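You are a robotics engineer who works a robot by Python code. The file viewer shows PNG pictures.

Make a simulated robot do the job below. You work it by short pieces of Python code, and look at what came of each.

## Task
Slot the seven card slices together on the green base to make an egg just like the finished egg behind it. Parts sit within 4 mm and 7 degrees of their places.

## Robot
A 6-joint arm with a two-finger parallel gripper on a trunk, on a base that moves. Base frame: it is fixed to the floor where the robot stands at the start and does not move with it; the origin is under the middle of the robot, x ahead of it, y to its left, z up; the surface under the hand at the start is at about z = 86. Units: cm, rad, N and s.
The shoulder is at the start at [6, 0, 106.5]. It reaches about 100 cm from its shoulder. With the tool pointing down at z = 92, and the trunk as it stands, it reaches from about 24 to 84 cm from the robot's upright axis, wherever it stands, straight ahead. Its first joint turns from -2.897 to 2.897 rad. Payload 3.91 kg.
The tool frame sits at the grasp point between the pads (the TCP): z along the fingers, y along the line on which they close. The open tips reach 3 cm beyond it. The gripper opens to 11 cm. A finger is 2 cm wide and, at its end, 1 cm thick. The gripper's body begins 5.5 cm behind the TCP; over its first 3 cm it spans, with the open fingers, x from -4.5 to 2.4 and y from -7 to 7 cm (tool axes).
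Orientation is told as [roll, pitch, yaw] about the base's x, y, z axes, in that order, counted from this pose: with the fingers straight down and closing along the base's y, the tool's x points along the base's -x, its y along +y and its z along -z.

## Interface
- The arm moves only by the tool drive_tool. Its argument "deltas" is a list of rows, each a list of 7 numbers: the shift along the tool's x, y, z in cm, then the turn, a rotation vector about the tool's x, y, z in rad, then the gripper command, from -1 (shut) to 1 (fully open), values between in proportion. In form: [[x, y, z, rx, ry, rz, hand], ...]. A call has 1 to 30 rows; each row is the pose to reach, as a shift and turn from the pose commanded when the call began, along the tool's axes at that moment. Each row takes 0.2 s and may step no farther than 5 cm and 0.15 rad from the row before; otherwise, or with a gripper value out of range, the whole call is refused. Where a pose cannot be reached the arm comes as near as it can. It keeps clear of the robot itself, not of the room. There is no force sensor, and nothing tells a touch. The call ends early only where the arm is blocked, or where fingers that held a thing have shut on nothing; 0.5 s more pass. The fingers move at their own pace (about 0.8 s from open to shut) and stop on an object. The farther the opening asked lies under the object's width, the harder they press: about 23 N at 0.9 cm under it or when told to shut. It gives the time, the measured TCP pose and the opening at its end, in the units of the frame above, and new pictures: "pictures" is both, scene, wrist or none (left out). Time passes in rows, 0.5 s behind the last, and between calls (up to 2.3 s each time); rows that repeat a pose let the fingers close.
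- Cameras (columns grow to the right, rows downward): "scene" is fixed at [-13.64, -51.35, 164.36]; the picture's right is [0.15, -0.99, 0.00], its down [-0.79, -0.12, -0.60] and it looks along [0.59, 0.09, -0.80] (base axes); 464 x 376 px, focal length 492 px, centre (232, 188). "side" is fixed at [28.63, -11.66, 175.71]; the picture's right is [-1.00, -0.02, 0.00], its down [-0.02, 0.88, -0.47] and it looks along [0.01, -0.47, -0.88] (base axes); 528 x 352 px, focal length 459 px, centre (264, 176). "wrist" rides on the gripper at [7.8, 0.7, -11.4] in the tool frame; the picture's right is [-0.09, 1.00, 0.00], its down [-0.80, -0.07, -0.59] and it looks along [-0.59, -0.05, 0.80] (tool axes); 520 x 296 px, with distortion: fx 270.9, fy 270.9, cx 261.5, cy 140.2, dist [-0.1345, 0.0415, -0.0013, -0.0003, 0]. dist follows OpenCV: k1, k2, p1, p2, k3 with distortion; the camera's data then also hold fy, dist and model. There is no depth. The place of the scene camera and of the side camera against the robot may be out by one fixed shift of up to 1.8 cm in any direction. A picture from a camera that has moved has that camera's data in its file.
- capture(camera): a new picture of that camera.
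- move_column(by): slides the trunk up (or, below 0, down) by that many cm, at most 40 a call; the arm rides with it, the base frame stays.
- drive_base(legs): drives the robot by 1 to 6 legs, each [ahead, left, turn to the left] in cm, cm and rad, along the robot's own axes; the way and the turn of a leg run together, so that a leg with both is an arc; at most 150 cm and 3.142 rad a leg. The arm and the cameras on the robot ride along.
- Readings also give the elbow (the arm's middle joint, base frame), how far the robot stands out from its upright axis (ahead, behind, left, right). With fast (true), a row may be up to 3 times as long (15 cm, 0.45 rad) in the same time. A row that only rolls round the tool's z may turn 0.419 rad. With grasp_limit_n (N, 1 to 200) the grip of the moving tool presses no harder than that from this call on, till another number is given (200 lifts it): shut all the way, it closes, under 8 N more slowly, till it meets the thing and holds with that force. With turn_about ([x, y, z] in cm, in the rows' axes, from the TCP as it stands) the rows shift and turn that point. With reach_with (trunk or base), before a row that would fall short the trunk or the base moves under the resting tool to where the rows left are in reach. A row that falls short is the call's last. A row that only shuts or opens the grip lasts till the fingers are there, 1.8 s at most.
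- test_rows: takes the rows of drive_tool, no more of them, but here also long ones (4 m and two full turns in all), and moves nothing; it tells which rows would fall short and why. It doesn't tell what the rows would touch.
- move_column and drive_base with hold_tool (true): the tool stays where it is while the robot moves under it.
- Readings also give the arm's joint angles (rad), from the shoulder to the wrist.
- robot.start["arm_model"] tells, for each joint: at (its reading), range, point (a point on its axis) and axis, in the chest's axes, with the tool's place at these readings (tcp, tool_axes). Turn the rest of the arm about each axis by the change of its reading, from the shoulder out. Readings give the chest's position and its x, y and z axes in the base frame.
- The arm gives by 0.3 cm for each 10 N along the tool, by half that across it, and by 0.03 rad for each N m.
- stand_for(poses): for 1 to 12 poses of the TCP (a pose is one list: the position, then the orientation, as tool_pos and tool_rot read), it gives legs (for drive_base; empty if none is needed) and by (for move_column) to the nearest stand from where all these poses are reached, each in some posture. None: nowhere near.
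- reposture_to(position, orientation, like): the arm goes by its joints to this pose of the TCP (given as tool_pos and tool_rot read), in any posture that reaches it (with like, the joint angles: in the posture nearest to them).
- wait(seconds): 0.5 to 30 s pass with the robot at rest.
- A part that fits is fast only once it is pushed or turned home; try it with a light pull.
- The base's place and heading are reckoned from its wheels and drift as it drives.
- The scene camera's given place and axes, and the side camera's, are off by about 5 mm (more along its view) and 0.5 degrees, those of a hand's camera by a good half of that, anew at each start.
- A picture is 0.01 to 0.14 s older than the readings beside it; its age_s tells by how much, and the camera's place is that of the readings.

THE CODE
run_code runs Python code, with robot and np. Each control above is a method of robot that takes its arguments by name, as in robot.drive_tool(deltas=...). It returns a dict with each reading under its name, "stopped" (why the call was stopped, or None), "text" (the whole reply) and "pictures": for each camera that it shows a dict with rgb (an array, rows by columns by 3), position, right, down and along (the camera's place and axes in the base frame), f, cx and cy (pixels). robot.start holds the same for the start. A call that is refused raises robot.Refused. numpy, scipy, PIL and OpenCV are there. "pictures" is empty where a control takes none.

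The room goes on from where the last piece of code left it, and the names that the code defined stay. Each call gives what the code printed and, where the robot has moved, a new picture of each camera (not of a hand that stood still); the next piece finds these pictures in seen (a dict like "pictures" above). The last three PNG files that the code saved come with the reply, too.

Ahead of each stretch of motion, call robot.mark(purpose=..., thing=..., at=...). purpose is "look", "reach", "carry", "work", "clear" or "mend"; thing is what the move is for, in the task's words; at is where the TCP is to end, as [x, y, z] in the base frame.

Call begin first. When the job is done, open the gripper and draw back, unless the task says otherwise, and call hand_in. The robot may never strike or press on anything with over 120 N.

Request:
begin()

```text
The code runs in /workdir/runs/start0.
t: 0.0
tool_pos: [49.33, -11.52, 113.8]
tool_rot: [0.0, -0.001, 0.0]
finger_gap: 11.0
joint angles: [0.115, 0.37, 0.0, 1.464, 0.0, 1.307, -0.115]
elbow: [16.78, -1.12, 148.5]
trunk travel left (down, up): [-48.0, 6.0]
robot x, y, heading: [-0.03, -0.27, -0.004]
stands out: [54.2, 28.0, 28.0, 28.0]
chest position: [0.07, 0.06, 106.51]
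chest axes: [[1.0, 0.0, -0.0008], [0.0, 1.0, 0.0003], [0.0008, -0.0003, 1.0]]
at 0 s; pictures: scene, wrist, side
```

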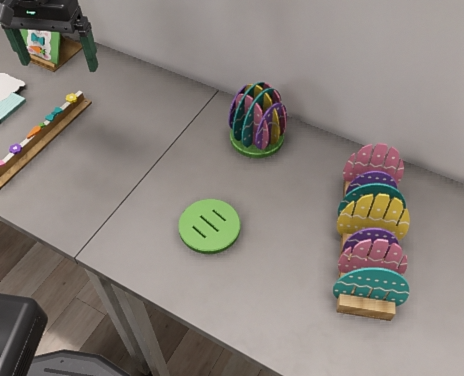

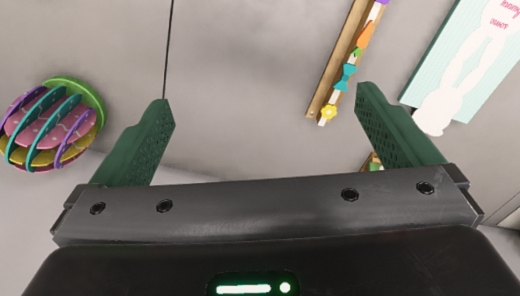

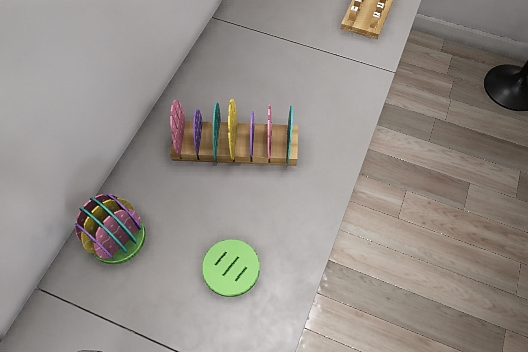

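```python
from PIL import Image
import cv2, json
print(robot.start.keys())
print(robot.start['text'])
print(robot.start['arm_model'])
P=robot.start['pictures']
for k,v in P.items():
    print(k,{a:b for a,b in v.items() if a!='rgb'})
def crop(img,box,s,name):
    im=Image.fromarray(img).crop(box)
    im=im.resize((int(im.width*s),int(im.height*s)),Image.BICUBIC); im.save(name)
crop(P['scene']['rgb'],(170,70,310,270),6,'a.png')
crop(P['scene']['rgb'],(315,130,430,330),6,'b.png')
crop(P['side']['rgb'],(60,85,320,305),5,'c.png')
```

```text
dict_keys(['stopped', 'text', 't', 'tool_pos', 'tool_rot', 'finger_gap', 'joint angles', 'elbow', 'trunk travel left (down, up)', 'robot x, y, heading', 'stands out', 'chest position', 'chest axes', 'pictures', 'arm_model'])
t: 0.0
tool_pos: [49.33, -11.52, 113.8]
tool_rot: [0.0, -0.001, 0.0]
finger_gap: 11.0
joint angles: [0.115, 0.37, 0.0, 1.464, 0.0, 1.307, -0.115]
elbow: [16.78, -1.12, 148.5]
trunk travel left (down, up): [-48.0, 6.0]
robot x, y, heading: [-0.03, -0.27, -0.004]
stands out: [54.2, 28.0, 28.0, 28.0]
chest position: [0.07, 0.06, 106.51]
chest axes: [[1.0, 0.0, -0.0008], [0.0, 1.0, 0.0003], [0.0008, -0.0003, 1.0]]
{'at': [0.11519, 0.36931, 0.0, 1.46451, 0.0, 1.30778, -0.11537], 'range': [[-2.86234, 2.86234], [-1.46608, 2.05949], [0.0, 0.0], [0.03491, 2.6529], [-2.86234, 2.86234], [-2.00713, 2.00713], [-3.00197, 3.00197]], 'point': [[5.93, 0.02, -17.98], [5.92, 0.03, 0.02], [10.53, -0.5, 12.05], [16.67, -1.21, 41.93], [26.44, -2.34, 34.12], [49.17, -11.53, 27.77], [49.18, -11.53, 20.77]], 'axis': [[0.0008, -0.0003, -1.0], [0.115, 0.9934, -0.0002], [0.0, 0.0, 0.0], [0.115, 0.9934, -0.0002], [0.9594, -0.1111, -0.2592], [0.115, 0.9934, -0.0002], [0.0007, -0.0003, -1.0]], 'slides': [False, False, False, False, False, False,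 False], 'tcp': [49.19, -11.53, 7.27], 'tool_axes': [[-1.0, 0.0, -0.0007], [0.0, 1.0, -0.0003], [0.0007, -0.0003, -1.0]]}
scene {'position': array([-13.64, -51.35, 164.36]), 'right': array([ 0.1516, -0.9884,  0.    ]), 'down': array([-0.7911, -0.1213, -0.5995]), 'along': array([ 0.5926,  0.0909, -0.8004]), 'f': 492.4, 'cx': 232.0, 'cy': 188.0, 'age_s': 0.031}
wrist {'position': array([ 41.41, -11.  , 125.  ]), 'right': array([ 8.790e-02,  9.961e-01, -6.000e-04]), 'down': array([ 0.8015, -0.0704,  0.5938]), 'along': array([ 0.5915, -0.0526, -0.8046]), 'f': 270.9, 'cx': 261.5, 'cy': 140.2, 'fy': 270.9, 'dist': array([-0.1345,  0.0415, -0.0013, -0.0003,  0.    ]), 'model': 'radial', 'age_s': 0.023}
side {'position': array([ 28.63, -11.66, 175.71]), 'right': array([-0.9997, -0.0232,  0.    ]), 'down': array([-0.0205,  0.8809, -0.4729]), 'along': array([ 0.011 , -0.4727, -0.8811]), 'f': 458.9, 'cx': 264.0, 'cy': 176.0, 'age_s': 0.038}
at 0 s; pictures: a.png, b.png, c.png
```

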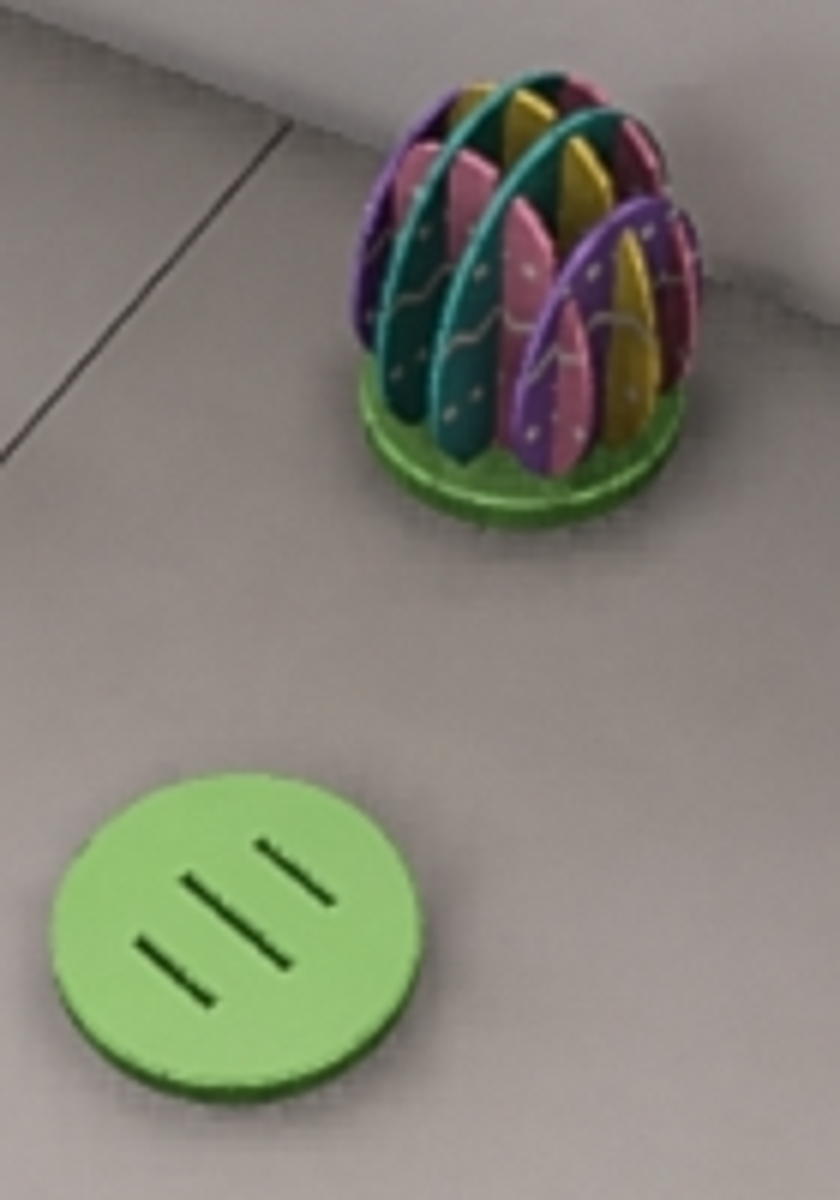

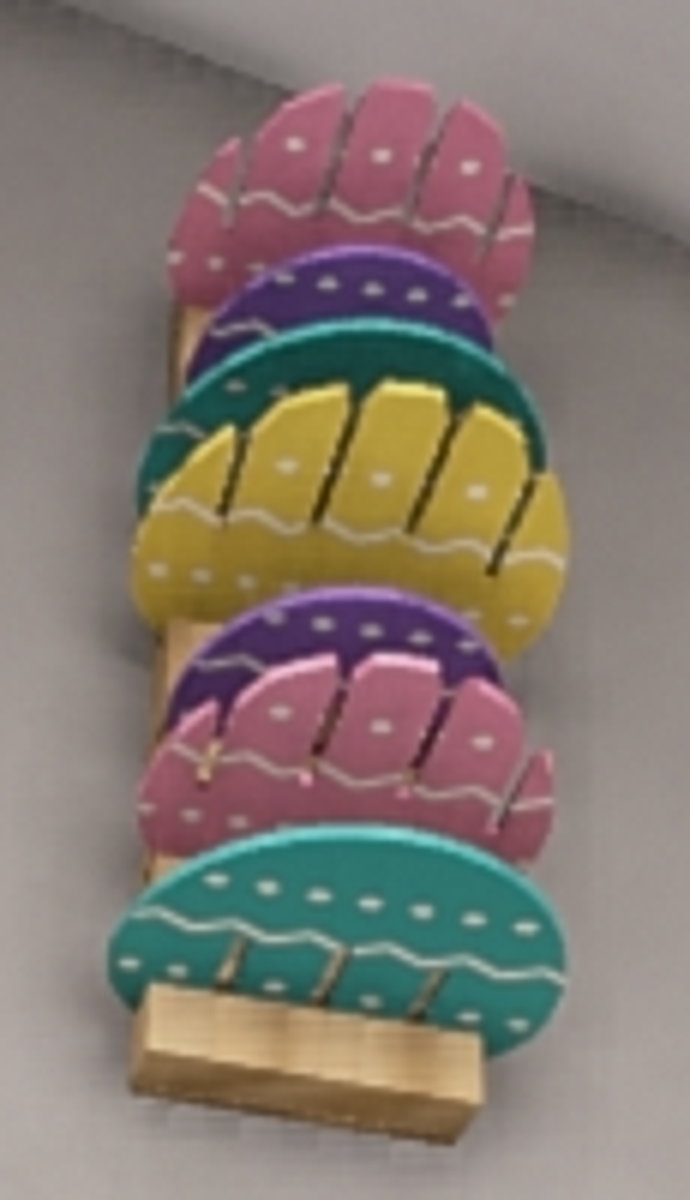

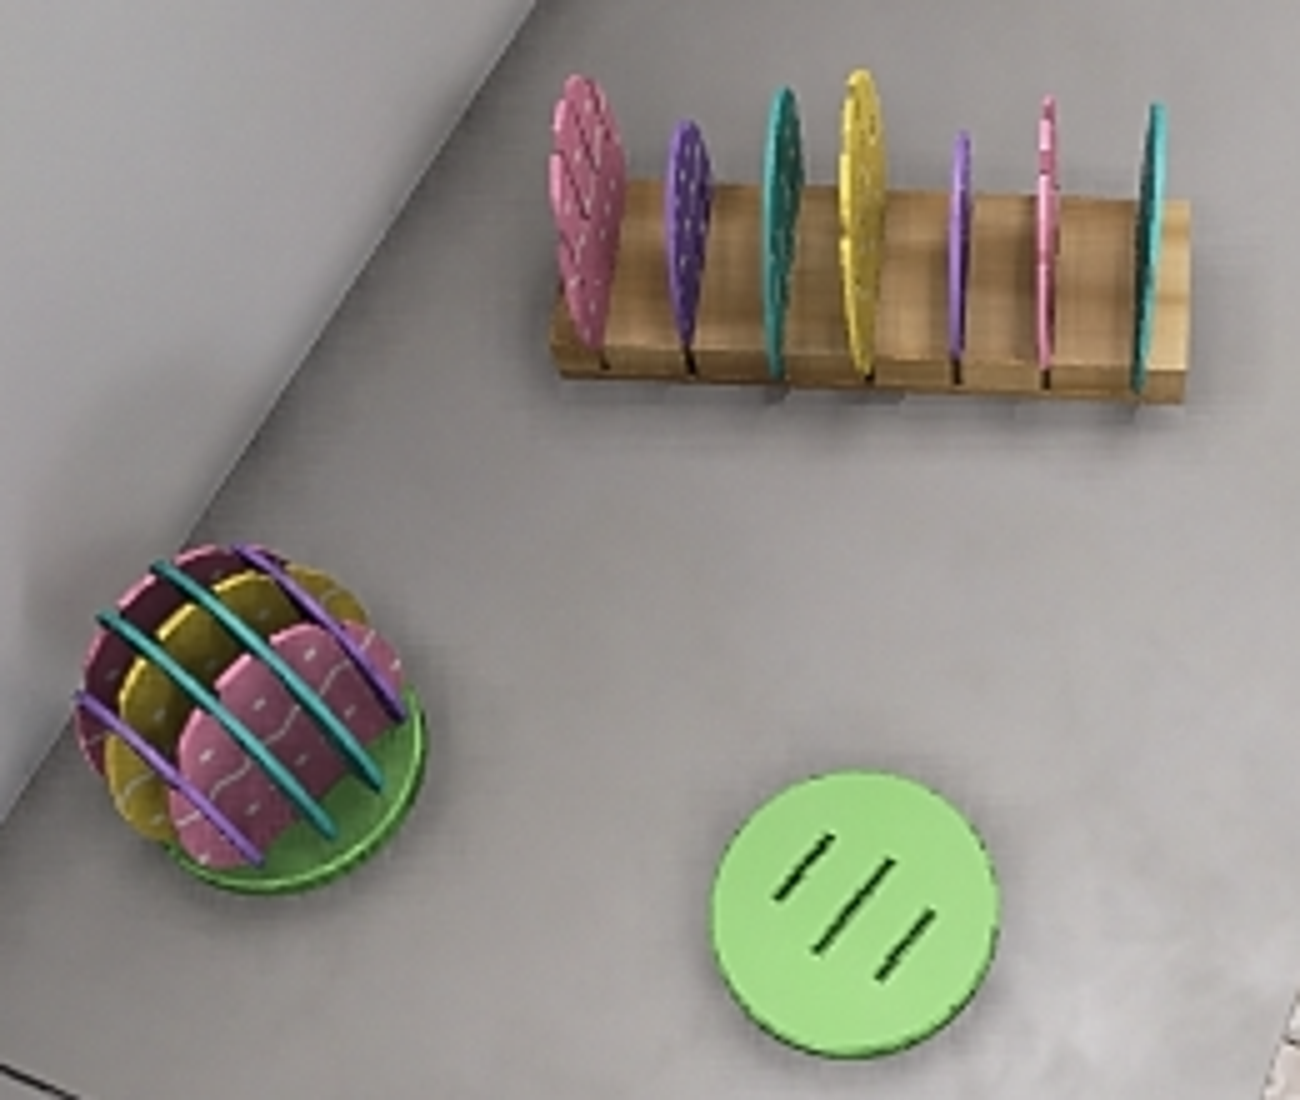

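```python
from scipy.spatial.transform import Rotation as Rot
from scipy.optimize import least_squares
def ray(c,uv):
    uv=np.array(uv,float)
    if 'dist' in c:
        K=np.array([[c['f'],0,c['cx']],[0,c['fy'],c['cy']],[0,0,1]])
        p=cv2.undistortPointsIter(uv.reshape(1,1,2),K,np.array(c['dist']),None,None,(3,100,1e-9)).ravel()
    else: p=(uv-[c['cx'],c['cy']])/c['f']
    d=c['right']*p[0]+c['down']*p[1]+c['along']
    return np.array(c['position'],float),d/np.linalg.norm(d)
def proj(c,X):
    X=np.atleast_2d(np.array(X,float))-c['position']
    z=X@c['along'];x=X@c['right']/z;y=X@c['down']/z
    if 'dist' in c:
        k1,k2,p1,p2,k3=c['dist'];r=x*x+y*y;g=1+k1*r+k2*r*r+k3*r**3
        x,y=x*g+2*p1*x*y+p2*(r+2*x*x),y*g+p1*(r+2*y*y)+2*p2*x*y
    return np.stack([x*c['f']+c['cx'],y*c.get('fy',c['f'])+c['cy']],1)
def onz(c,uv,z):
    o,d=ray(c,uv);return o+d*(z-o[2])/d[2]
def tri(*a):
    A=np.zeros((3,3));b=np.zeros(3);R=[]
    for c,uv in a:
        o,d=ray(c,uv);M=np.eye(3)-np.outer(d,d);A+=M;b+=M@o;R.append((M,o))
    X=np.linalg.solve(A,b);return X,[float(np.linalg.norm(M@(X-o))) for M,o in R]
np.set_printoptions(precision=3,suppress=True,linewidth=160)
S=P['scene'];D=P['side'];W0=P['wrist']
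sa=lambda x,y:(170+x/6,70+y/6)
sb=lambda x,y:(315+x/6,130+y/6)
sc=lambda x,y:(60+x/5,85+y/5)
for n,a,b in [('far slot L',sa(258,842),sc(778,900)),('far slot R',sa(335,904),sc(831,834)),('mid L',sa(183,876),sc(816,952)),('mid R',sa(291,968),sc(892,859)),('near L',sa(137,939),sc(879,980)),('near R',sa(214,1005),sc(932,910)),
 ('rack near L top',sb(148,985),sc(1188,365)),('rack nearL top2',sb(132,1050),sc(1188,368)),('rack near R top',sb(485,1098),sc(1189,202)),('rack near L bot',sb(128,1092),sc(1184,402))]:
    print(n,tri((S,a),(D,b)))
r=robot.capture(camera='scene'); print(r['text']); print(np.abs(r['pictures']['scene']['rgb'].astype(int)-S['rgb']).mean())
crop(W0['rgb'],(0,60,130,190),7,'a.png')
```

```text
far slot L (array([ 39.096, -39.529,  85.141]), [0.006736035843239428, 0.006736035843245711])
far slot R (array([ 37.122, -42.373,  85.127]), [0.005801132239676559, 0.005801132239683373])
mid L (array([ 37.401, -37.396,  85.201]), [0.018411176628415203, 0.01841117662841636])
mid R (array([ 34.564, -41.38 ,  85.095]), [0.0013791410990492278, 0.0013791410990377816])
near L (array([ 34.846, -36.371,  85.133]), [0.02062684912659109, 0.020626849126604552])
near R (array([ 32.83 , -39.25 ,  85.167]), [0.007976405866183381, 0.00797640586617471])
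rack near L top (array([ 22.749, -63.17 ,  89.252]), [0.5144639731388544, 0.5144639731388727])
rack nearL top2 (array([ 22.251, -63.636,  87.139]), [0.13795752429608285, 0.13795752429607044])
rack near R top (array([ 22.235, -73.094,  86.833]), [0.15328881079029297, 0.15328881079027862])
rack near L bot (array([ 22.327, -63.925,  83.86 ]), [0.050020689270300255, 0.050020689270291505])
taken
0.803172383223282
at 0 s; pictures: a.png
```

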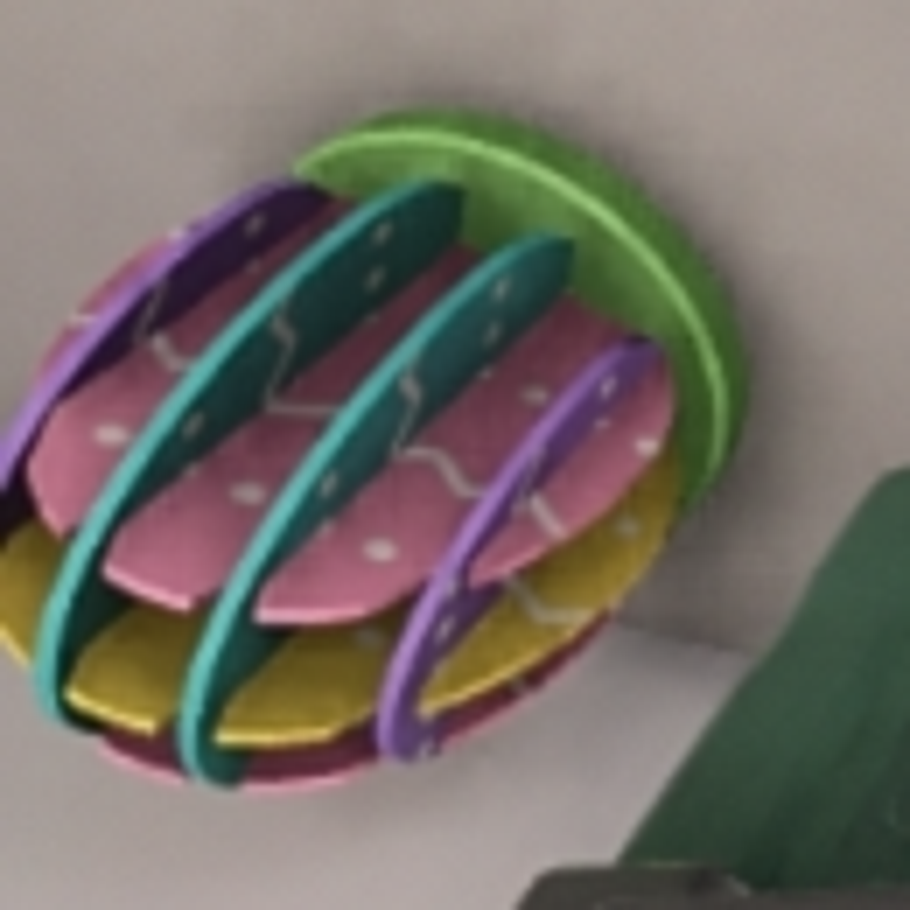

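```python
def avgcap(cam,n=8):
    ims=[];cs=[]
    for i in range(n):
        c=robot.capture(camera=cam)['pictures'][cam]; ims.append(c['rgb'].astype(np.float32)); cs.append(c)
    c=dict(cs[-1]); c['img']=np.mean(ims,0); c['rgb']=np.clip(c['img']+.5,0,255).astype(np.uint8); c['allpos']=np.array([k['position'] for k in cs]); return c
S=avgcap('scene');D=avgcap('side');W0=avgcap('wrist')
print(W0['allpos'])
zt=83.9
print('wall',onz(D,sc(535,0),zt),onz(D,sc(0,830),zt),onz(D,(215,17),zt),onz(S,(218,90),zt),onz(S,(464,184),zt))
print('edge',onz(S,(0,217),zt),onz(S,(280,376),zt),onz(D,(297,352),zt),onz(D,(395,71),zt))
print('seam',tri((S,(218,90.5)),(D,(38,289))))
print('pinkfar top',tri((S,sb(402,80)),(D,sc(556,128))))
print('yellow top',tri((S,sb(412,383)),(D,sc(845,130))))
print('pinknear top',tri((S,sb(402,657)),(D,sc(1046,160))))
crop(S['rgb'],(0,0,130,130),7,'a.png')
crop(D['rgb'],(160,90,305,175),9,'b.png')
crop(W0['rgb'],(0,0,520,296),2.6,'c.png')
h=-np.pi/2
for poses in ([[48.5,-68,96,0,0,h],[48.5,-68,112,0,0,h],[24,-68,95,0,0,h],[36,-39,97,0,0,-2.2],[36,-39,112,0,0,-0.62]],[[44,-68,95,0,0,h],[44,-68,104,0,0,h]],[[40,-68,95,0,0,h],[40,-68,104,0,0,h]]):
    print(robot.stand_for(poses=poses)['text'])
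```

```text
[[ 41.41 -11.   125.  ]
 [ 41.41 -11.   125.  ]
 [ 41.41 -11.   125.  ]
 [ 41.41 -11.   125.  ]
 [ 41.41 -11.   125.  ]
 [ 41.41 -11.   125.  ]
 [ 41.41 -11.   125.  ]
 [ 41.41 -11.   125.  ]]
wall [ 55.028 -86.58   83.9  ] [ 71.935 -42.163  83.9  ] [  44.611 -110.918   83.9  ] [ 74.458 -34.44   83.9  ] [ 54.17  -89.157  83.9  ]
edge [32.051  1.55  83.9  ] [ 10.228 -55.396  83.9  ] [ 22.689 -23.457  83.9  ] [ -3.406 -92.54   83.9  ]
seam (array([ 74.794, -34.325,  83.379]), [0.057426245512712026, 0.057426245512712144])
pinkfar top (array([ 49.529, -68.894,  97.71 ]), [0.30629802524193267, 0.3062980252419466])
yellow top (array([ 37.383, -68.564,  98.509]), [0.3813348004200217, 0.3813348004200354])
pinknear top (array([ 29.112, -68.225,  97.333]), [0.5203026940536766, 0.5203026940536849])
legs: [[-7.5, -37.5, 0.0]]
by: 0.0
legs: [[-7.5, -30.0, 0.0]]
by: 0.0
legs: [[-7.5, -22.5, 0.0]]
by: 0.0
at 0 s; pictures: scene, wrist, side, a.png, b.png, c.png
```

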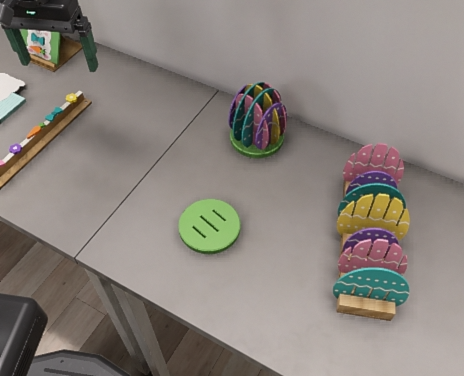

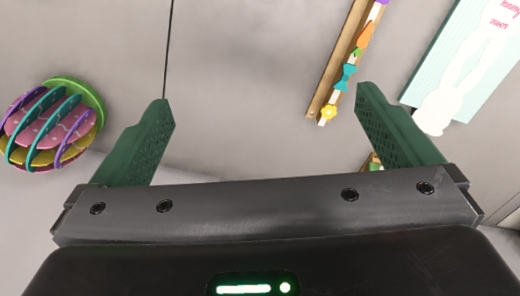

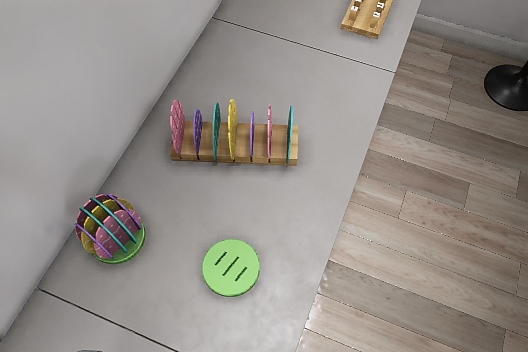

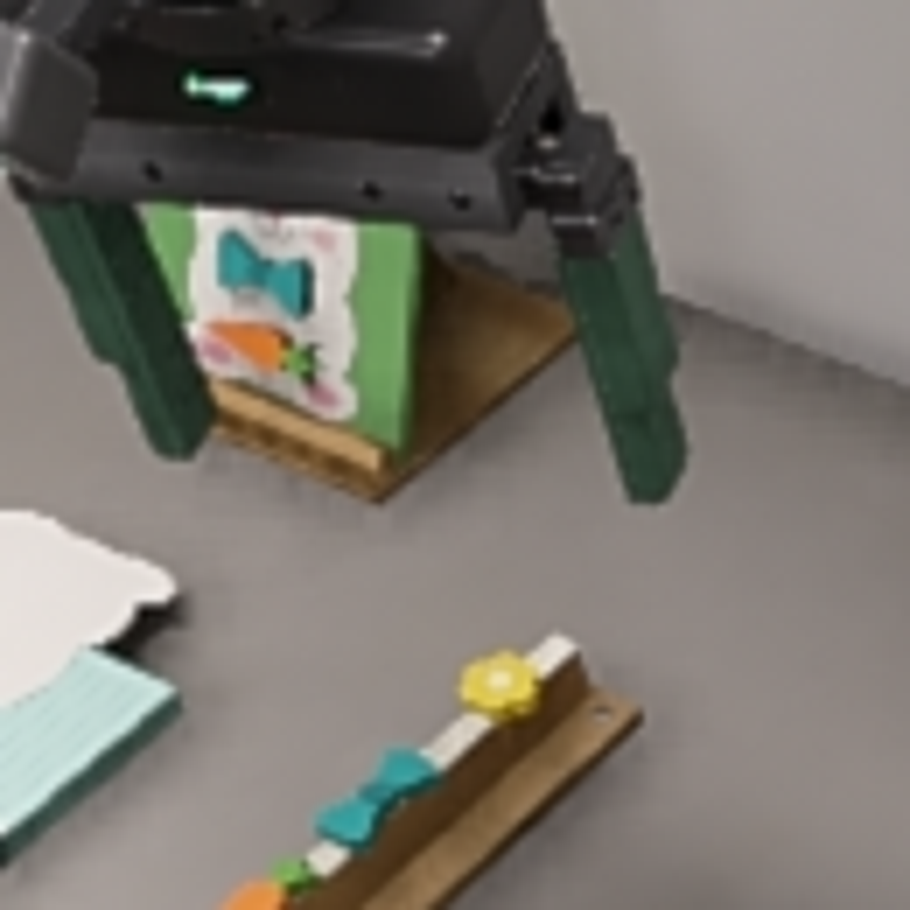

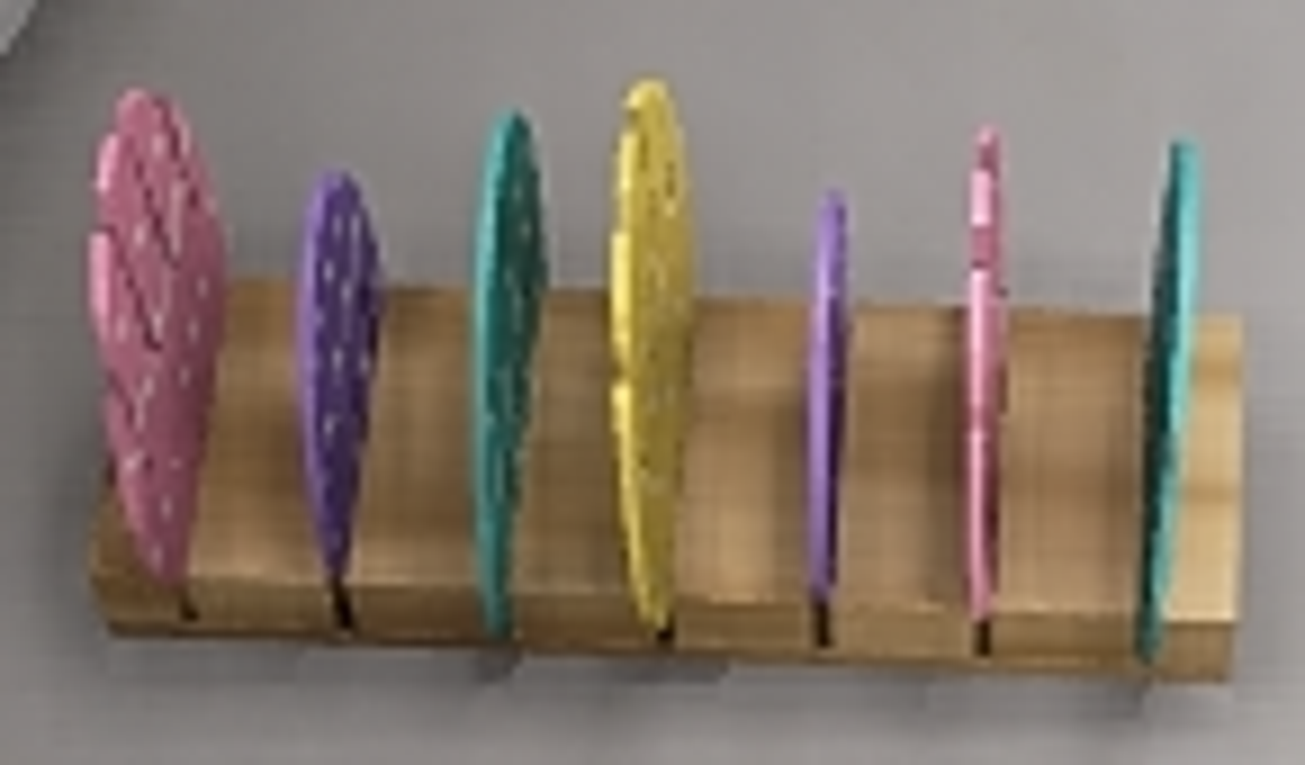

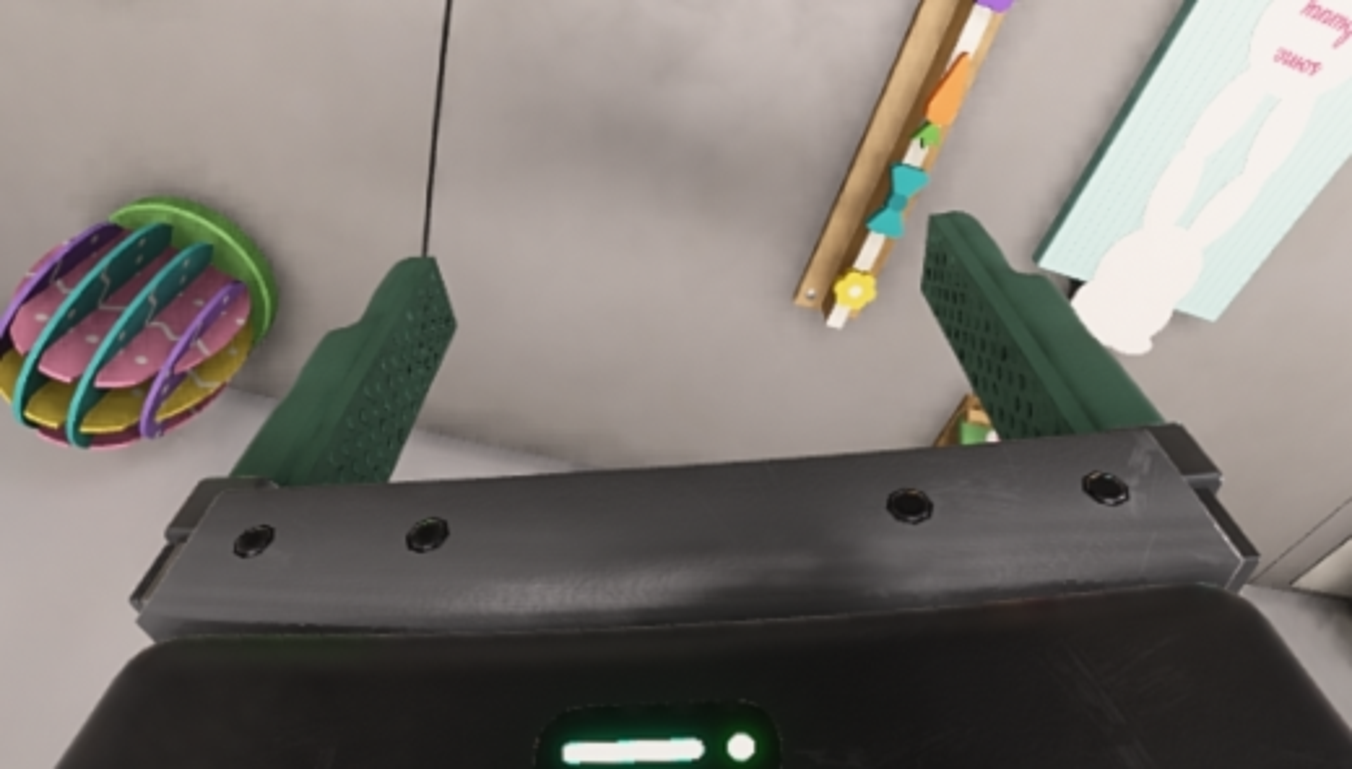

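```python
from scipy.spatial.transform import Slerp
R0=np.diag([-1.,1,-1])
def RR(rpy): return Rot.from_euler('xyz',rpy).as_matrix()@R0
def rpy(R): return Rot.from_matrix(R@R0.T).as_euler('xyz')
def row(p0,Ra,p,Rb,g): return [float(v) for v in list(Ra.T@(np.array(p)-p0))+list(Rot.from_matrix(Ra.T@Rb).as_rotvec())+[g]]
p0=np.array(robot.start['tool_pos']);Ra=RR(robot.start['tool_rot'])
sh=np.array([-11.5,-28,0])
T=[([36,-45,110],-1.0),([50,-69,108],h),([50,-69,99],h),([50,-69,115],h),([36,-39,116],-2.2),([36,-39,100],-2.2),([24,-68,98],h),([36,-39,115],-.62),([36,-39,98],-.62)]
print(robot.test_rows(deltas=[row(p0,Ra,np.array(p)-sh,RR([0,0,y]),1) for p,y in T])['text'])
tips=np.array([p0+Ra@np.array([x,y,3]) for y in(5.5,-5.5) for x in (1,-1)])
print(proj(S,tips)*7, proj(W0,tips)*2.6)
print('flower',tri((S,(499/7,682/7)),(W0,(855/2.6,291/2.6))),'screw',tri((S,(603/7,711/7)),(W0,(811/2.6,294/2.6))))
print('corner',tri((S,(182/7,692/7)),(W0,(1043/2.6,261/2.6))))
```

```text
every row is in reach
[[166.118 393.094]
 [198.752 341.677]
 [601.55  437.538]
 [628.43  384.881]] [[931.561 218.401]
 [922.164 295.748]
 [444.783 256.89 ]
 [467.156 329.448]]
flower (array([65.504, -1.484, 85.233]), [0.19942871948146967, 0.19942871948146587]) screw (array([66.844, -4.057, 83.045]), [0.17330170234247652, 0.17330170234249154])
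corner (array([66.688, 12.277, 81.543]), [0.6083665911326712, 0.6083665911326565])
at 0 s; pictures: scene, wrist, side
```

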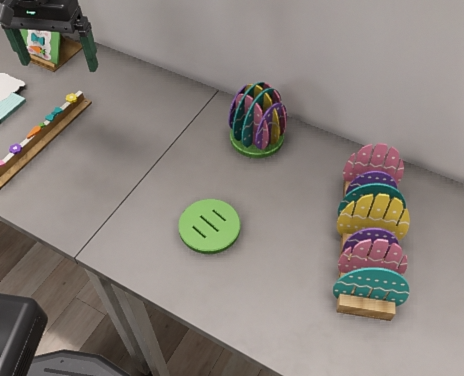

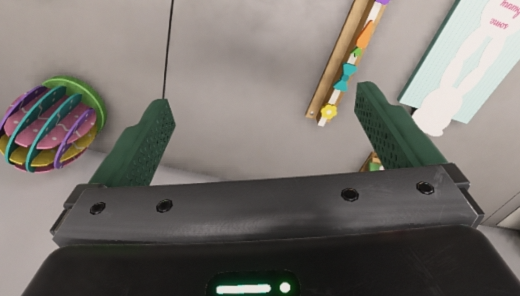

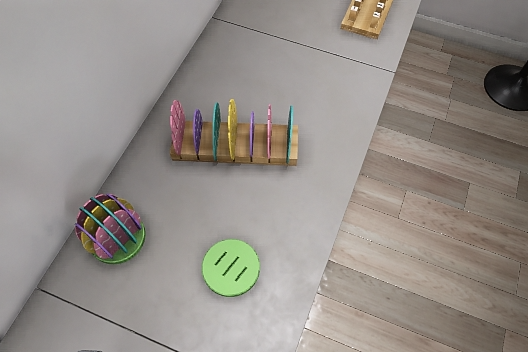

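```python
robot.mark(purpose='reach',thing='card slices and green base',at=[37.8,-39.5,113.8])
r=robot.drive_base(legs=[[-11.5,-28,0]])
print(r['text'])
LOG={}
def snap(name,r,n=6):
    d={'r':{k:v for k,v in r.items() if k!='pictures'},'p':np.array(r['tool_pos']),'R':RR(r['tool_rot'])}
    for k in('scene','side','wrist'): d[k]=avgcap(k,n)
    LOG[name]=d;return d
L=snap('d0',r)
for k in('scene','side','wrist'):print(L[k]['position'],L[k]['along'])
```

```text
t: 2.1
tool_pos: [37.91, -39.48, 113.76]
tool_rot: [0.0, 0.001, 0.0]
finger_gap: 11.0
joint angles: [0.113, 0.37, 0.0, 1.464, 0.0, 1.309, -0.115]
elbow: [5.33, -28.87, 148.4]
trunk travel left (down, up): [-48.0, 6.0]
robot x, y, heading: [-11.17, -27.97, -0.0]
stands out: [54.2, 28.0, 28.0, 28.0]
chest position: [-11.34, -27.8, 106.55]
chest axes: [[1.0, -0.0011, -0.0009], [0.0011, 1.0, -0.0001], [0.0009, 0.0001, 1.0]]
[-13.64 -51.35 164.36] [ 0.593  0.091 -0.8  ]
[ 28.63 -11.66 175.71] [ 0.011 -0.473 -0.881]
[ 30.03 -38.79 125.12] [ 0.591 -0.052 -0.805]
at 2 s; pictures: scene, wrist, side
```

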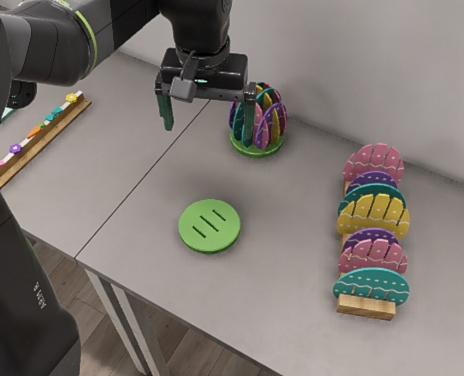

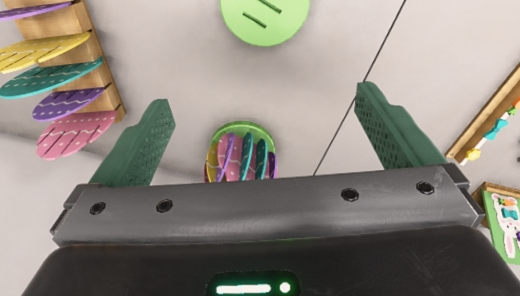

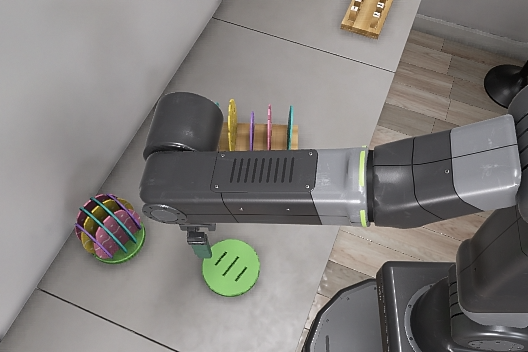

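```python
def zoom(c,box,s,name,pts=None,lines=None,interp=Image.BICUBIC):
    from PIL import ImageDraw
    img=c['rgb'] if isinstance(c,dict) else c
    im=Image.fromarray(img).crop(box); im=im.resize((int(im.width*s),int(im.height*s)),interp)
    d=ImageDraw.Draw(im)
    if pts is not None:
        for u,v in np.atleast_2d(pts):
            x,y=(u-box[0])*s,(v-box[1])*s; d.ellipse([x-1.5,y-1.5,x+1.5,y+1.5],fill=(255,0,0))
    if lines is not None:
        for l in lines: d.line([((u-box[0])*s,(v-box[1])*s) for u,v in l],fill=(255,0,0),width=1)
    if name: im.save(name)
    return im
zoom(L['wrist'],(0,0,320,170),4.5,'a.png')
zoom(L['scene'],(145,40,295,160),8,'b.png')
zoom(L['side'],(170,210,270,305),10,'c.png')
```

```text
at 2 s; pictures: a.png, b.png, c.png
```

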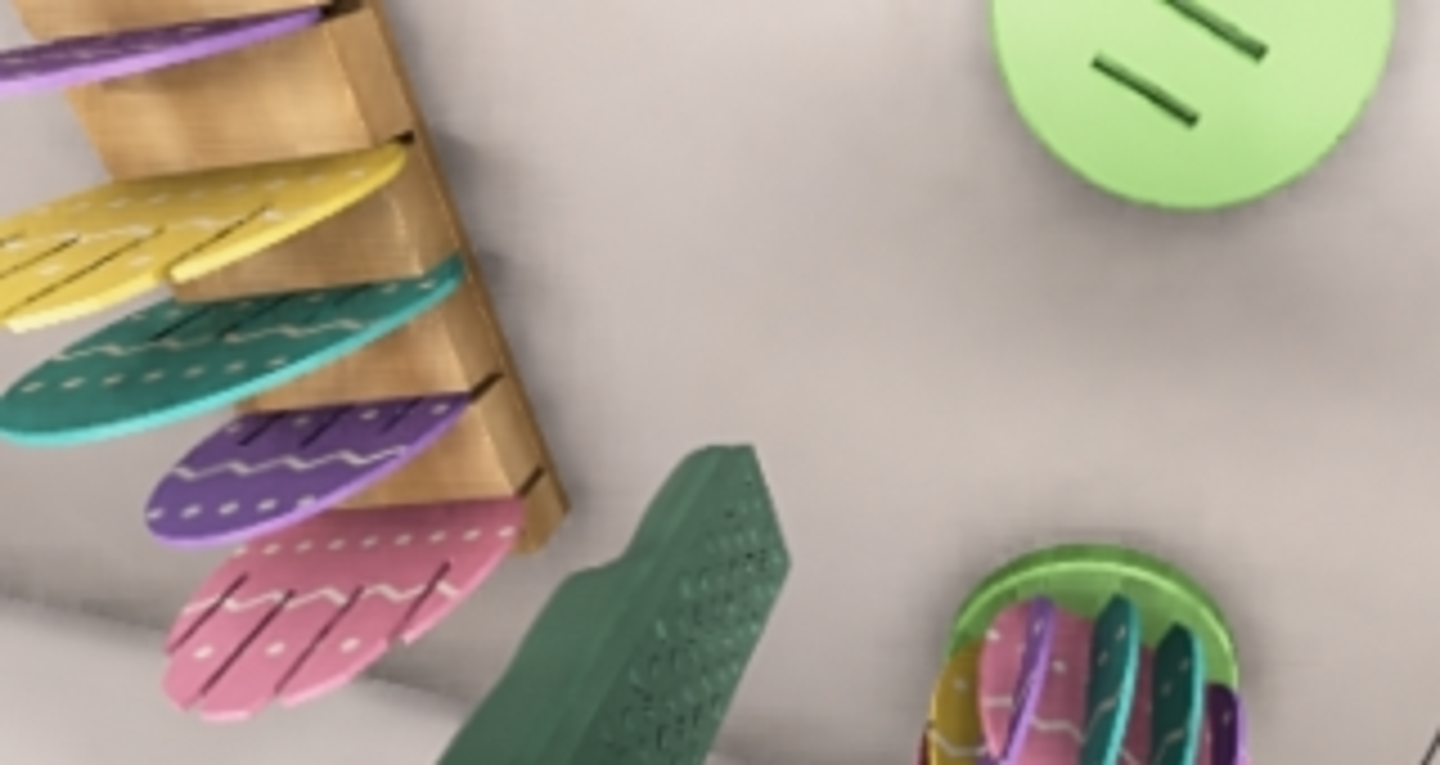

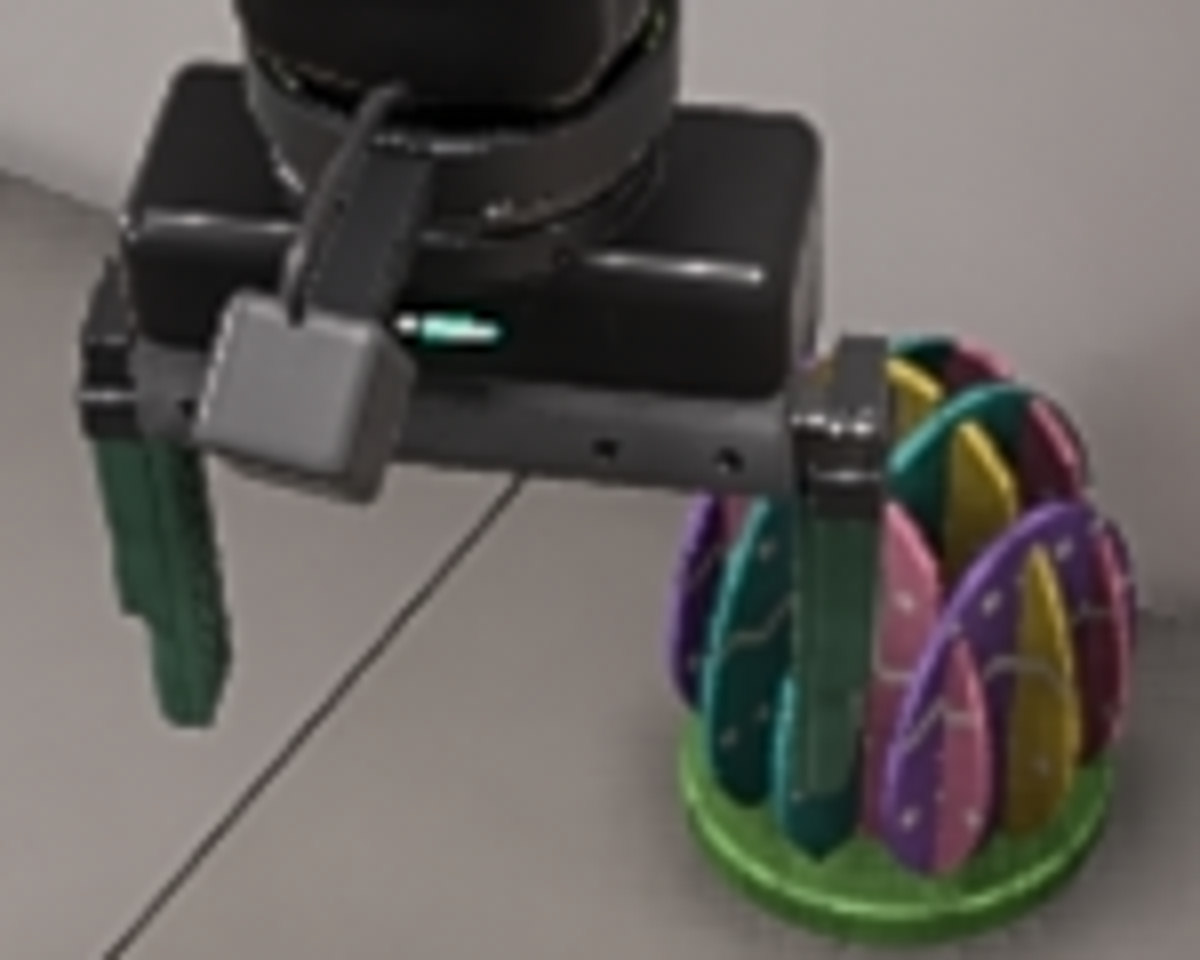

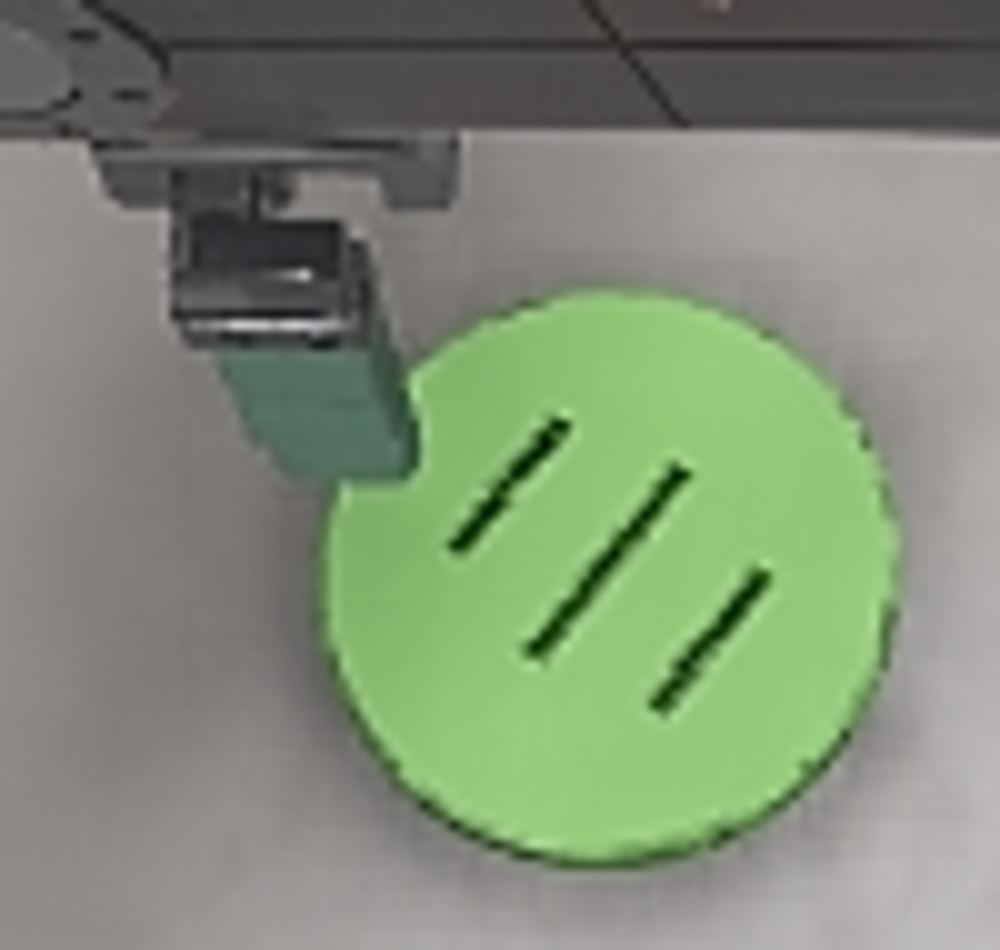

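```python
np.set_printoptions(precision=4)
def camR(c):
    M=np.stack([c['right'],c['down'],c['along']],1);u,_,vt=np.linalg.svd(M);return u@vt
LOG['s0']={'p':p0,'R':Ra,'scene':S,'side':D,'wrist':W0,'r':{k:v for k,v in robot.start.items() if k!='pictures'}}
for k in('s0','d0'):
    l=LOG[k];print(l['R'].T@(l['wrist']['position']-l['p']));print(l['R'].T@camR(l['wrist']))
print(seen['wrist']['position'],r['pictures'].keys())
HE_R=RR([0,0,0]).T@camR(W0); HE_p=np.array([7.82,0.68,-11.38])
def mk(c,pos,R,df=0,dc=(0,0)):
    o={k:c[k] for k in('f','cx','cy','fy','dist','rgb','img') if k in c};o.update(position=pos,right=R[:,0],down=R[:,1],along=R[:,2]);o['cx']+=dc[0];o['cy']+=dc[1];return o
rv=lambda v:Rot.from_rotvec(v).as_matrix()
class Prob:
    def __init__(s): s.v={};s.pr={}
    def add(s,n,v,sig=None,mean=None):
        v=np.atleast_1d(np.array(v,float));s.v[n]=v.copy()
        s.pr[n]=None if sig is None else ((v.copy() if mean is None else np.array(mean,float)),np.broadcast_to(np.array(sig,float),v.shape).copy())
    def solve(s,fun,free,**kw):
        sz=[len(s.v[n]) for n in free];ix=np.cumsum([0]+sz)
        def f(x):
            for i,n in enumerate(free): s.v[n]=x[ix[i]:ix[i+1]].copy()
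            R=[np.ravel(a) for a in fun()]
            R+=[(s.v[n]-s.pr[n][0])/s.pr[n][1] for n in free if s.pr[n] is not None]
            return np.concatenate(R)
        x0=np.concatenate([s.v[n] for n in free])
        def J(x):
            f0=f(x);M=np.empty((len(f0),len(x)))
            for i in range(len(x)):
                y=x.copy();y[i]+=1e-5;M[:,i]=(f(y)-f0)/1e-5
            return M
        o=least_squares(f,x0,jac=J,x_scale='jac',max_nfev=kw.get('n',15));f(o.x)
        C=np.linalg.pinv(o.jac.T@o.jac);sd=np.sqrt(np.abs(np.diag(C)));s.sd={n:sd[ix[i]:ix[i+1]] for i,n in enumerate(free)};return o
Q=Prob();V=Q.v
Q.add('shift',[0,0,0],1.2)
for k in('scene','side'):Q.add('c_'+k,np.zeros(6),[.5,.5,.8,.008,.008,.008])
Q.add('c_wrist',np.zeros(6),[.25,.25,.4,.005,.005,.005])
Q.add('t_s0',np.zeros(6),[.4,.4,.06,.002,.002,.006]);Q.add('t_d0',np.zeros(6),[.06,.06,.06,.0015,.0015,.0015])
def tool(v):
    l=LOG[v];d=V['t_'+v];return l['p']+d[:3],rv(d[3:])@l['R']
def cam(v,k):
    c=LOG[v][k];d=V['c_'+k]
    if k=='wrist':
        p,R=tool(v);return mk(c,p+R@(HE_p+HE_R@d[:3]),R@HE_R@rv(d[3:]))
    if 'R' not in c:c['R']=camR(c)
    R=c['R'];return mk(c,c['position']+V['shift']+R@d[:3],R@rv(d[3:]))
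za=lambda x,y:(x/4.5,y/4.5); zb=lambda x,y:(145+x/8,40+y/8); zc=lambda x,y:(170+x/10,210+y/10); zd=lambda x,y:(160+x/9,90+y/9); zw=lambda x,y:(x/2.6,y/2.6)
PT={ 'fL':[('s0','scene',sa(258,842)),('s0','side',zc(455,551)),('d0','wrist',za(1197,123))],
'fR':[('s0','scene',sa(335,904)),('s0','side',zc(563,417)),('d0','wrist',za(1093,59))],
'mL':[('s0','scene',sa(183,876)),('s0','side',zc(532,657)),('d0','wrist',za(1266,55))],
'mR':[('s0','scene',sa(291,968)),('s0','side',zc(683,466))],
'nL':[('s0','scene',sa(137,939)),('s0','side',zc(657,711))],
'nR':[('s0','scene',sa(214,1005)),('s0','side',zc(765,569))],
'pd1':[('s0','scene',sb(295,144)),('d0','wrist',za(349,645))],
'pd2':[('s0','scene',sb(382,155)),('d0','wrist',za(276,649))],
'pd3':[('s0','scene',sb(469,166)),('d0','wrist',za(204,652))],
'yd1':[('s0','scene',sb(287,465)),('d0','wrist',za(128,269))],
'yd2':[('s0','scene',sb(381,478)),('d0','wrist',za(37,279))],
'rackFLb':[('s0','side',zd(110,634)),('d0','wrist',za(568,510))],
'rs1':[('s0','side',zd(190,619)),('d0','wrist',za(543,470))],
'rs2':[('s0','side',zd(347,628)),('d0','wrist',za(499,376))],
'rs4':[('s0','side',zd(666,641)),('d0','wrist',za(413,134))],
'rackNLb':[('s0','scene',sb(128,1092)),('s0','side',zd(1232,683))],
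'flower':[('s0','scene',(499/7,682/7)),('s0','wrist',zw(855,291)),('d0','wrist',(472.5,154))],
'seam':[('s0','scene',(218,90.5)),('s0','side',(38,289))],
}
# points fixed in the tool frame
TP={'scr1':([2.4,-5,-6],[('d0','wrist',zw(254,540)),('d0','scene',zb(728,461)),('s0','scene',(461/7,200/7))]),
'scr2':([2.4,-2.5,-6],[('d0','wrist',zw(427,535)),('d0','scene',zb(605,448)),('s0','scene',(372/7,191/7))]),
'scr3':([2.4,2.5,-6],[('d0','wrist',zw(909,506)),('s0','scene',(153/7,171/7))]),
'scr4':([2.4,5,-6],[('d0','wrist',zw(1105,488)),('d0','scene',zb(188,407))]),
'tipP':([.95,5.5,3],[('d0','wrist',zw(930,214)),('d0','scene',zb(212,727))]),
'tipP2':([-.95,5.5,3],[('d0','wrist',zw(921,286)),('d0','scene',zb(232,660))]),
'tipM':([.95,-5.5,3],[('d0','wrist',za(752,444))]),
'tipM2':([-.95,-5.5,3],[('d0','wrist',za(791,562))]),
}
for n,o in PT.items(): Q.add('X'+n,tri(*[(LOG[v][k],uv) for v,k,uv in o])[0])
for n,(x,o) in TP.items(): Q.add('T'+n,x,2 if n[0]=='s' else [.05,.03,.07])
def res_pts():
    R=[];C={}
    def cc(v,k):
        if (v,k) not in C:C[v,k]=cam(v,k)
        return C[v,k]
    for n,o in PT.items():
        for v,k,uv in o:R.append((proj(cc(v,k),V['X'+n])[0]-uv)/.4)
    for n,(x,o) in TP.items():
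        for v,k,uv in o:
            p,Rt=tool(v);R.append((proj(cc(v,k),p+Rt@V['T'+n])[0]-uv)/.5)
    m=np.array([1,-1,1])
    R+=[(V['Tscr1']*m-V['Tscr4'])/.02,(V['Tscr2']*m-V['Tscr3'])/.02]
    return R
o=Q.solve(res_pts,list(V));print(o.cost,len(o.fun),len(o.x))
np.set_printoptions(precision=3)
for n in V:print(n,V[n],Q.sd[n])
```

```text
[  7.9088   0.52   -11.2079]
[[-0.0879 -0.8021 -0.5907]
 [ 0.9961 -0.0704 -0.0526]
 [ 0.0006 -0.593   0.8052]]
[  7.8914   0.69   -11.3521]
[[-0.0869 -0.8014 -0.5918]
 [ 0.9962 -0.0699 -0.0516]
 [-0.0001 -0.5941  0.8044]]
[ 30.03 -38.79 125.12] dict_keys(['scene'])
17.875243850245614 175 111
shift [0.648 0.115 0.998] [0.512 0.431 0.618]
c_scene [ 0.144 -0.252  0.414 -0.    -0.006  0.002] [0.414 0.429 0.572 0.004 0.003 0.003]
c_side [ 0.202  0.036 -0.49   0.003  0.003 -0.003] [0.437 0.442 0.581 0.005 0.005 0.004]
c_wrist [ 0.024 -0.159  0.386 -0.004 -0.003  0.004] [0.031 0.068 0.067 0.004 0.002 0.002]
t_s0 [-0.11  -0.1   -0.019  0.001 -0.     0.003] [0.179 0.239 0.058 0.002 0.002 0.005]
t_d0 [ 0.001  0.002  0.017 -0.    -0.    -0.   ] [0.059 0.059 0.058 0.001 0.001 0.001]
XfL [ 39.19  -39.076  87.388] [0.151 0.1   0.387]
XfR [ 37.098 -41.896  87.536] [0.14  0.108 0.382]
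XmL [ 37.442 -36.94   87.499] [0.142 0.097 0.38 ]
XmR [ 34.658 -40.967  87.453] [0.153 0.116 0.386]
XnL [ 34.963 -36.004  87.402] [0.155 0.109 0.387]
XnR [ 32.92  -38.862  87.551] [0.15  0.11  0.383]
Xpd1 [ 48.753 -65.561  97.317] [0.221 0.297 0.309]
Xpd2 [ 48.706 -68.145  97.294] [0.221 0.32  0.307]
Xpd3 [ 48.602 -70.697  97.315] [0.22  0.343 0.305]
Xyd1 [ 36.83  -65.313  97.576] [0.131 0.277 0.276]
Xyd2 [ 36.754 -67.865  97.616] [0.134 0.299 0.275]
XrackFLb [ 51.179 -64.231  85.667] [0.369 0.496 0.738]
Xrs1 [ 49.049 -64.177  86.347] [0.347 0.51  0.751]
Xrs2 [ 44.831 -63.608  87.324] [0.308 0.551 0.816]
Xrs4 [ 37.021 -64.77   84.89 ] [0.271 0.996 1.542]
XrackNLb [ 22.545 -63.054  86.498] [0.18  0.265 0.445]
Xflower [63.634 -2.453 88.867] [0.369 0.341 0.402]
Xseam [ 74.498 -33.893  85.441] [0.574 0.17  0.602]
Tscr1 [ 2.192 -4.584 -6.203] [0.088 0.057 0.083]
Tscr2 [ 2.179 -2.523 -6.202] [0.106 0.042 0.097]
Tscr3 [ 2.178  2.518 -6.2  ] [0.107 0.041 0.098]
Tscr4 [ 2.191  4.586 -6.205] [0.089 0.056 0.084]
TtipP [0.94  5.505 2.98 ] [0.038 0.025 0.059]
TtipP2 [-0.919  5.508  3.029] [0.04  0.026 0.058]
TtipM [ 0.927 -5.5    2.978] [0.038 0.027 0.059]
TtipM2 [-0.948 -5.501  3.   ] [0.04  0.027 0.058]
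at 2 s; pictures: none, as the robot has not moved
```

```python
CMD={'p':np.array([37.88,-39.48,113.74]),'R':RR([0,0,0]),'g':1.0}
G=lambda w:max(-1.,w/5.5-1)
def plan(wps,v=4.0,w=0.13,smooth=True,rad=None):
    # wps: list of (p,R,g[,speed]); returns poses along a rounded path
    ps=[CMD['p']];Rs=[CMD['R']];gs=[CMD['g']];ts=[0.]
    for wp in wps:
        p,R,g=wp[:3];vv=wp[3] if len(wp)>3 else v
        p=np.array(p,float);R=Rs[-1] if R is None else R;g=gs[-1] if g is None else g
        ts.append(ts[-1]+max(np.linalg.norm(p-ps[-1])/vv,Rot.from_matrix(Rs[-1].T@R).magnitude()/w,0.3));ps.append(p);Rs.append(R);gs.append(g)
    ts=np.array(ts);ps=np.array(ps);n=int(np.ceil(ts[-1]-1e-6));sl=Slerp(ts,Rot.from_matrix(Rs))
    tt=list(np.linspace(0,ts[-1],n+1)[1:])
    if smooth and n>=3:
        st=np.r_[.5,np.ones(n-1),.5];tt=list(np.minimum(np.cumsum(st)/st.sum()*ts[-1],ts[-1]))
    return [(np.array([np.interp(t,ts,ps[:,i]) for i in range(3)]),sl(t).as_matrix(),float(np.interp(t,ts,gs))) for t in tt]
def run(poses,**kw):
    rows=[row(CMD['p'],CMD['R'],p,R,g) for p,R,g in poses]
    r=robot.drive_tool(deltas=rows,**kw)
    CMD['p'],CMD['R'],CMD['g']=poses[-1]
    print('rows',len(rows),'stopped',r['stopped'],'t',r['t'],'pos',r['tool_pos'],'rot',r['tool_rot'],'gap',r['finger_gap'],'trunk',r['trunk travel left (down, up)'],'\n cmd',CMD['p'],rpy(CMD['R']),'joints',r['joint angles'])
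    if r['stopped']:print(r['text'])
    return r
def go(wps,name=None,v=4.0,w=0.13,**kw):
    r=run(plan(wps,v,w),**kw)
    if name: rec(name,r)
    return r
def rec(name,r):
    l=snap(name,r);l['cmd']=dict(CMD);Q.add('t_'+name,np.zeros(6),[.06,.06,.06,.0015,.0015,.0015])
    c=l['wrist'];R2=camR(c)@HE_R.T;print(' via cam',c['position']-R2@HE_p,rpy(R2))
robot.mark(purpose='reach',thing='first pink slice',at=[28.9,-67.8,101])
r=go([([32,-55,108.5],RR([0,0,-1.3]),G(2.4))],'a1')
```

```text
rows 11 stopped None t 5.4 pos [31.92, -54.98, 108.56] rot [0.0, -0.001, -1.296] gap 2.43 trunk [-48.0, 6.0] 
 cmd [ 32.  -55.  108.5] [ 0.   0.  -1.3] joints [0.482, 0.449, 0.0, 1.513, 0.0, 1.178, 0.813]
 via cam [ 31.772 -55.    108.556] [ 0.001 -0.001 -1.297]
at 5 s; pictures: scene, wrist, side
```

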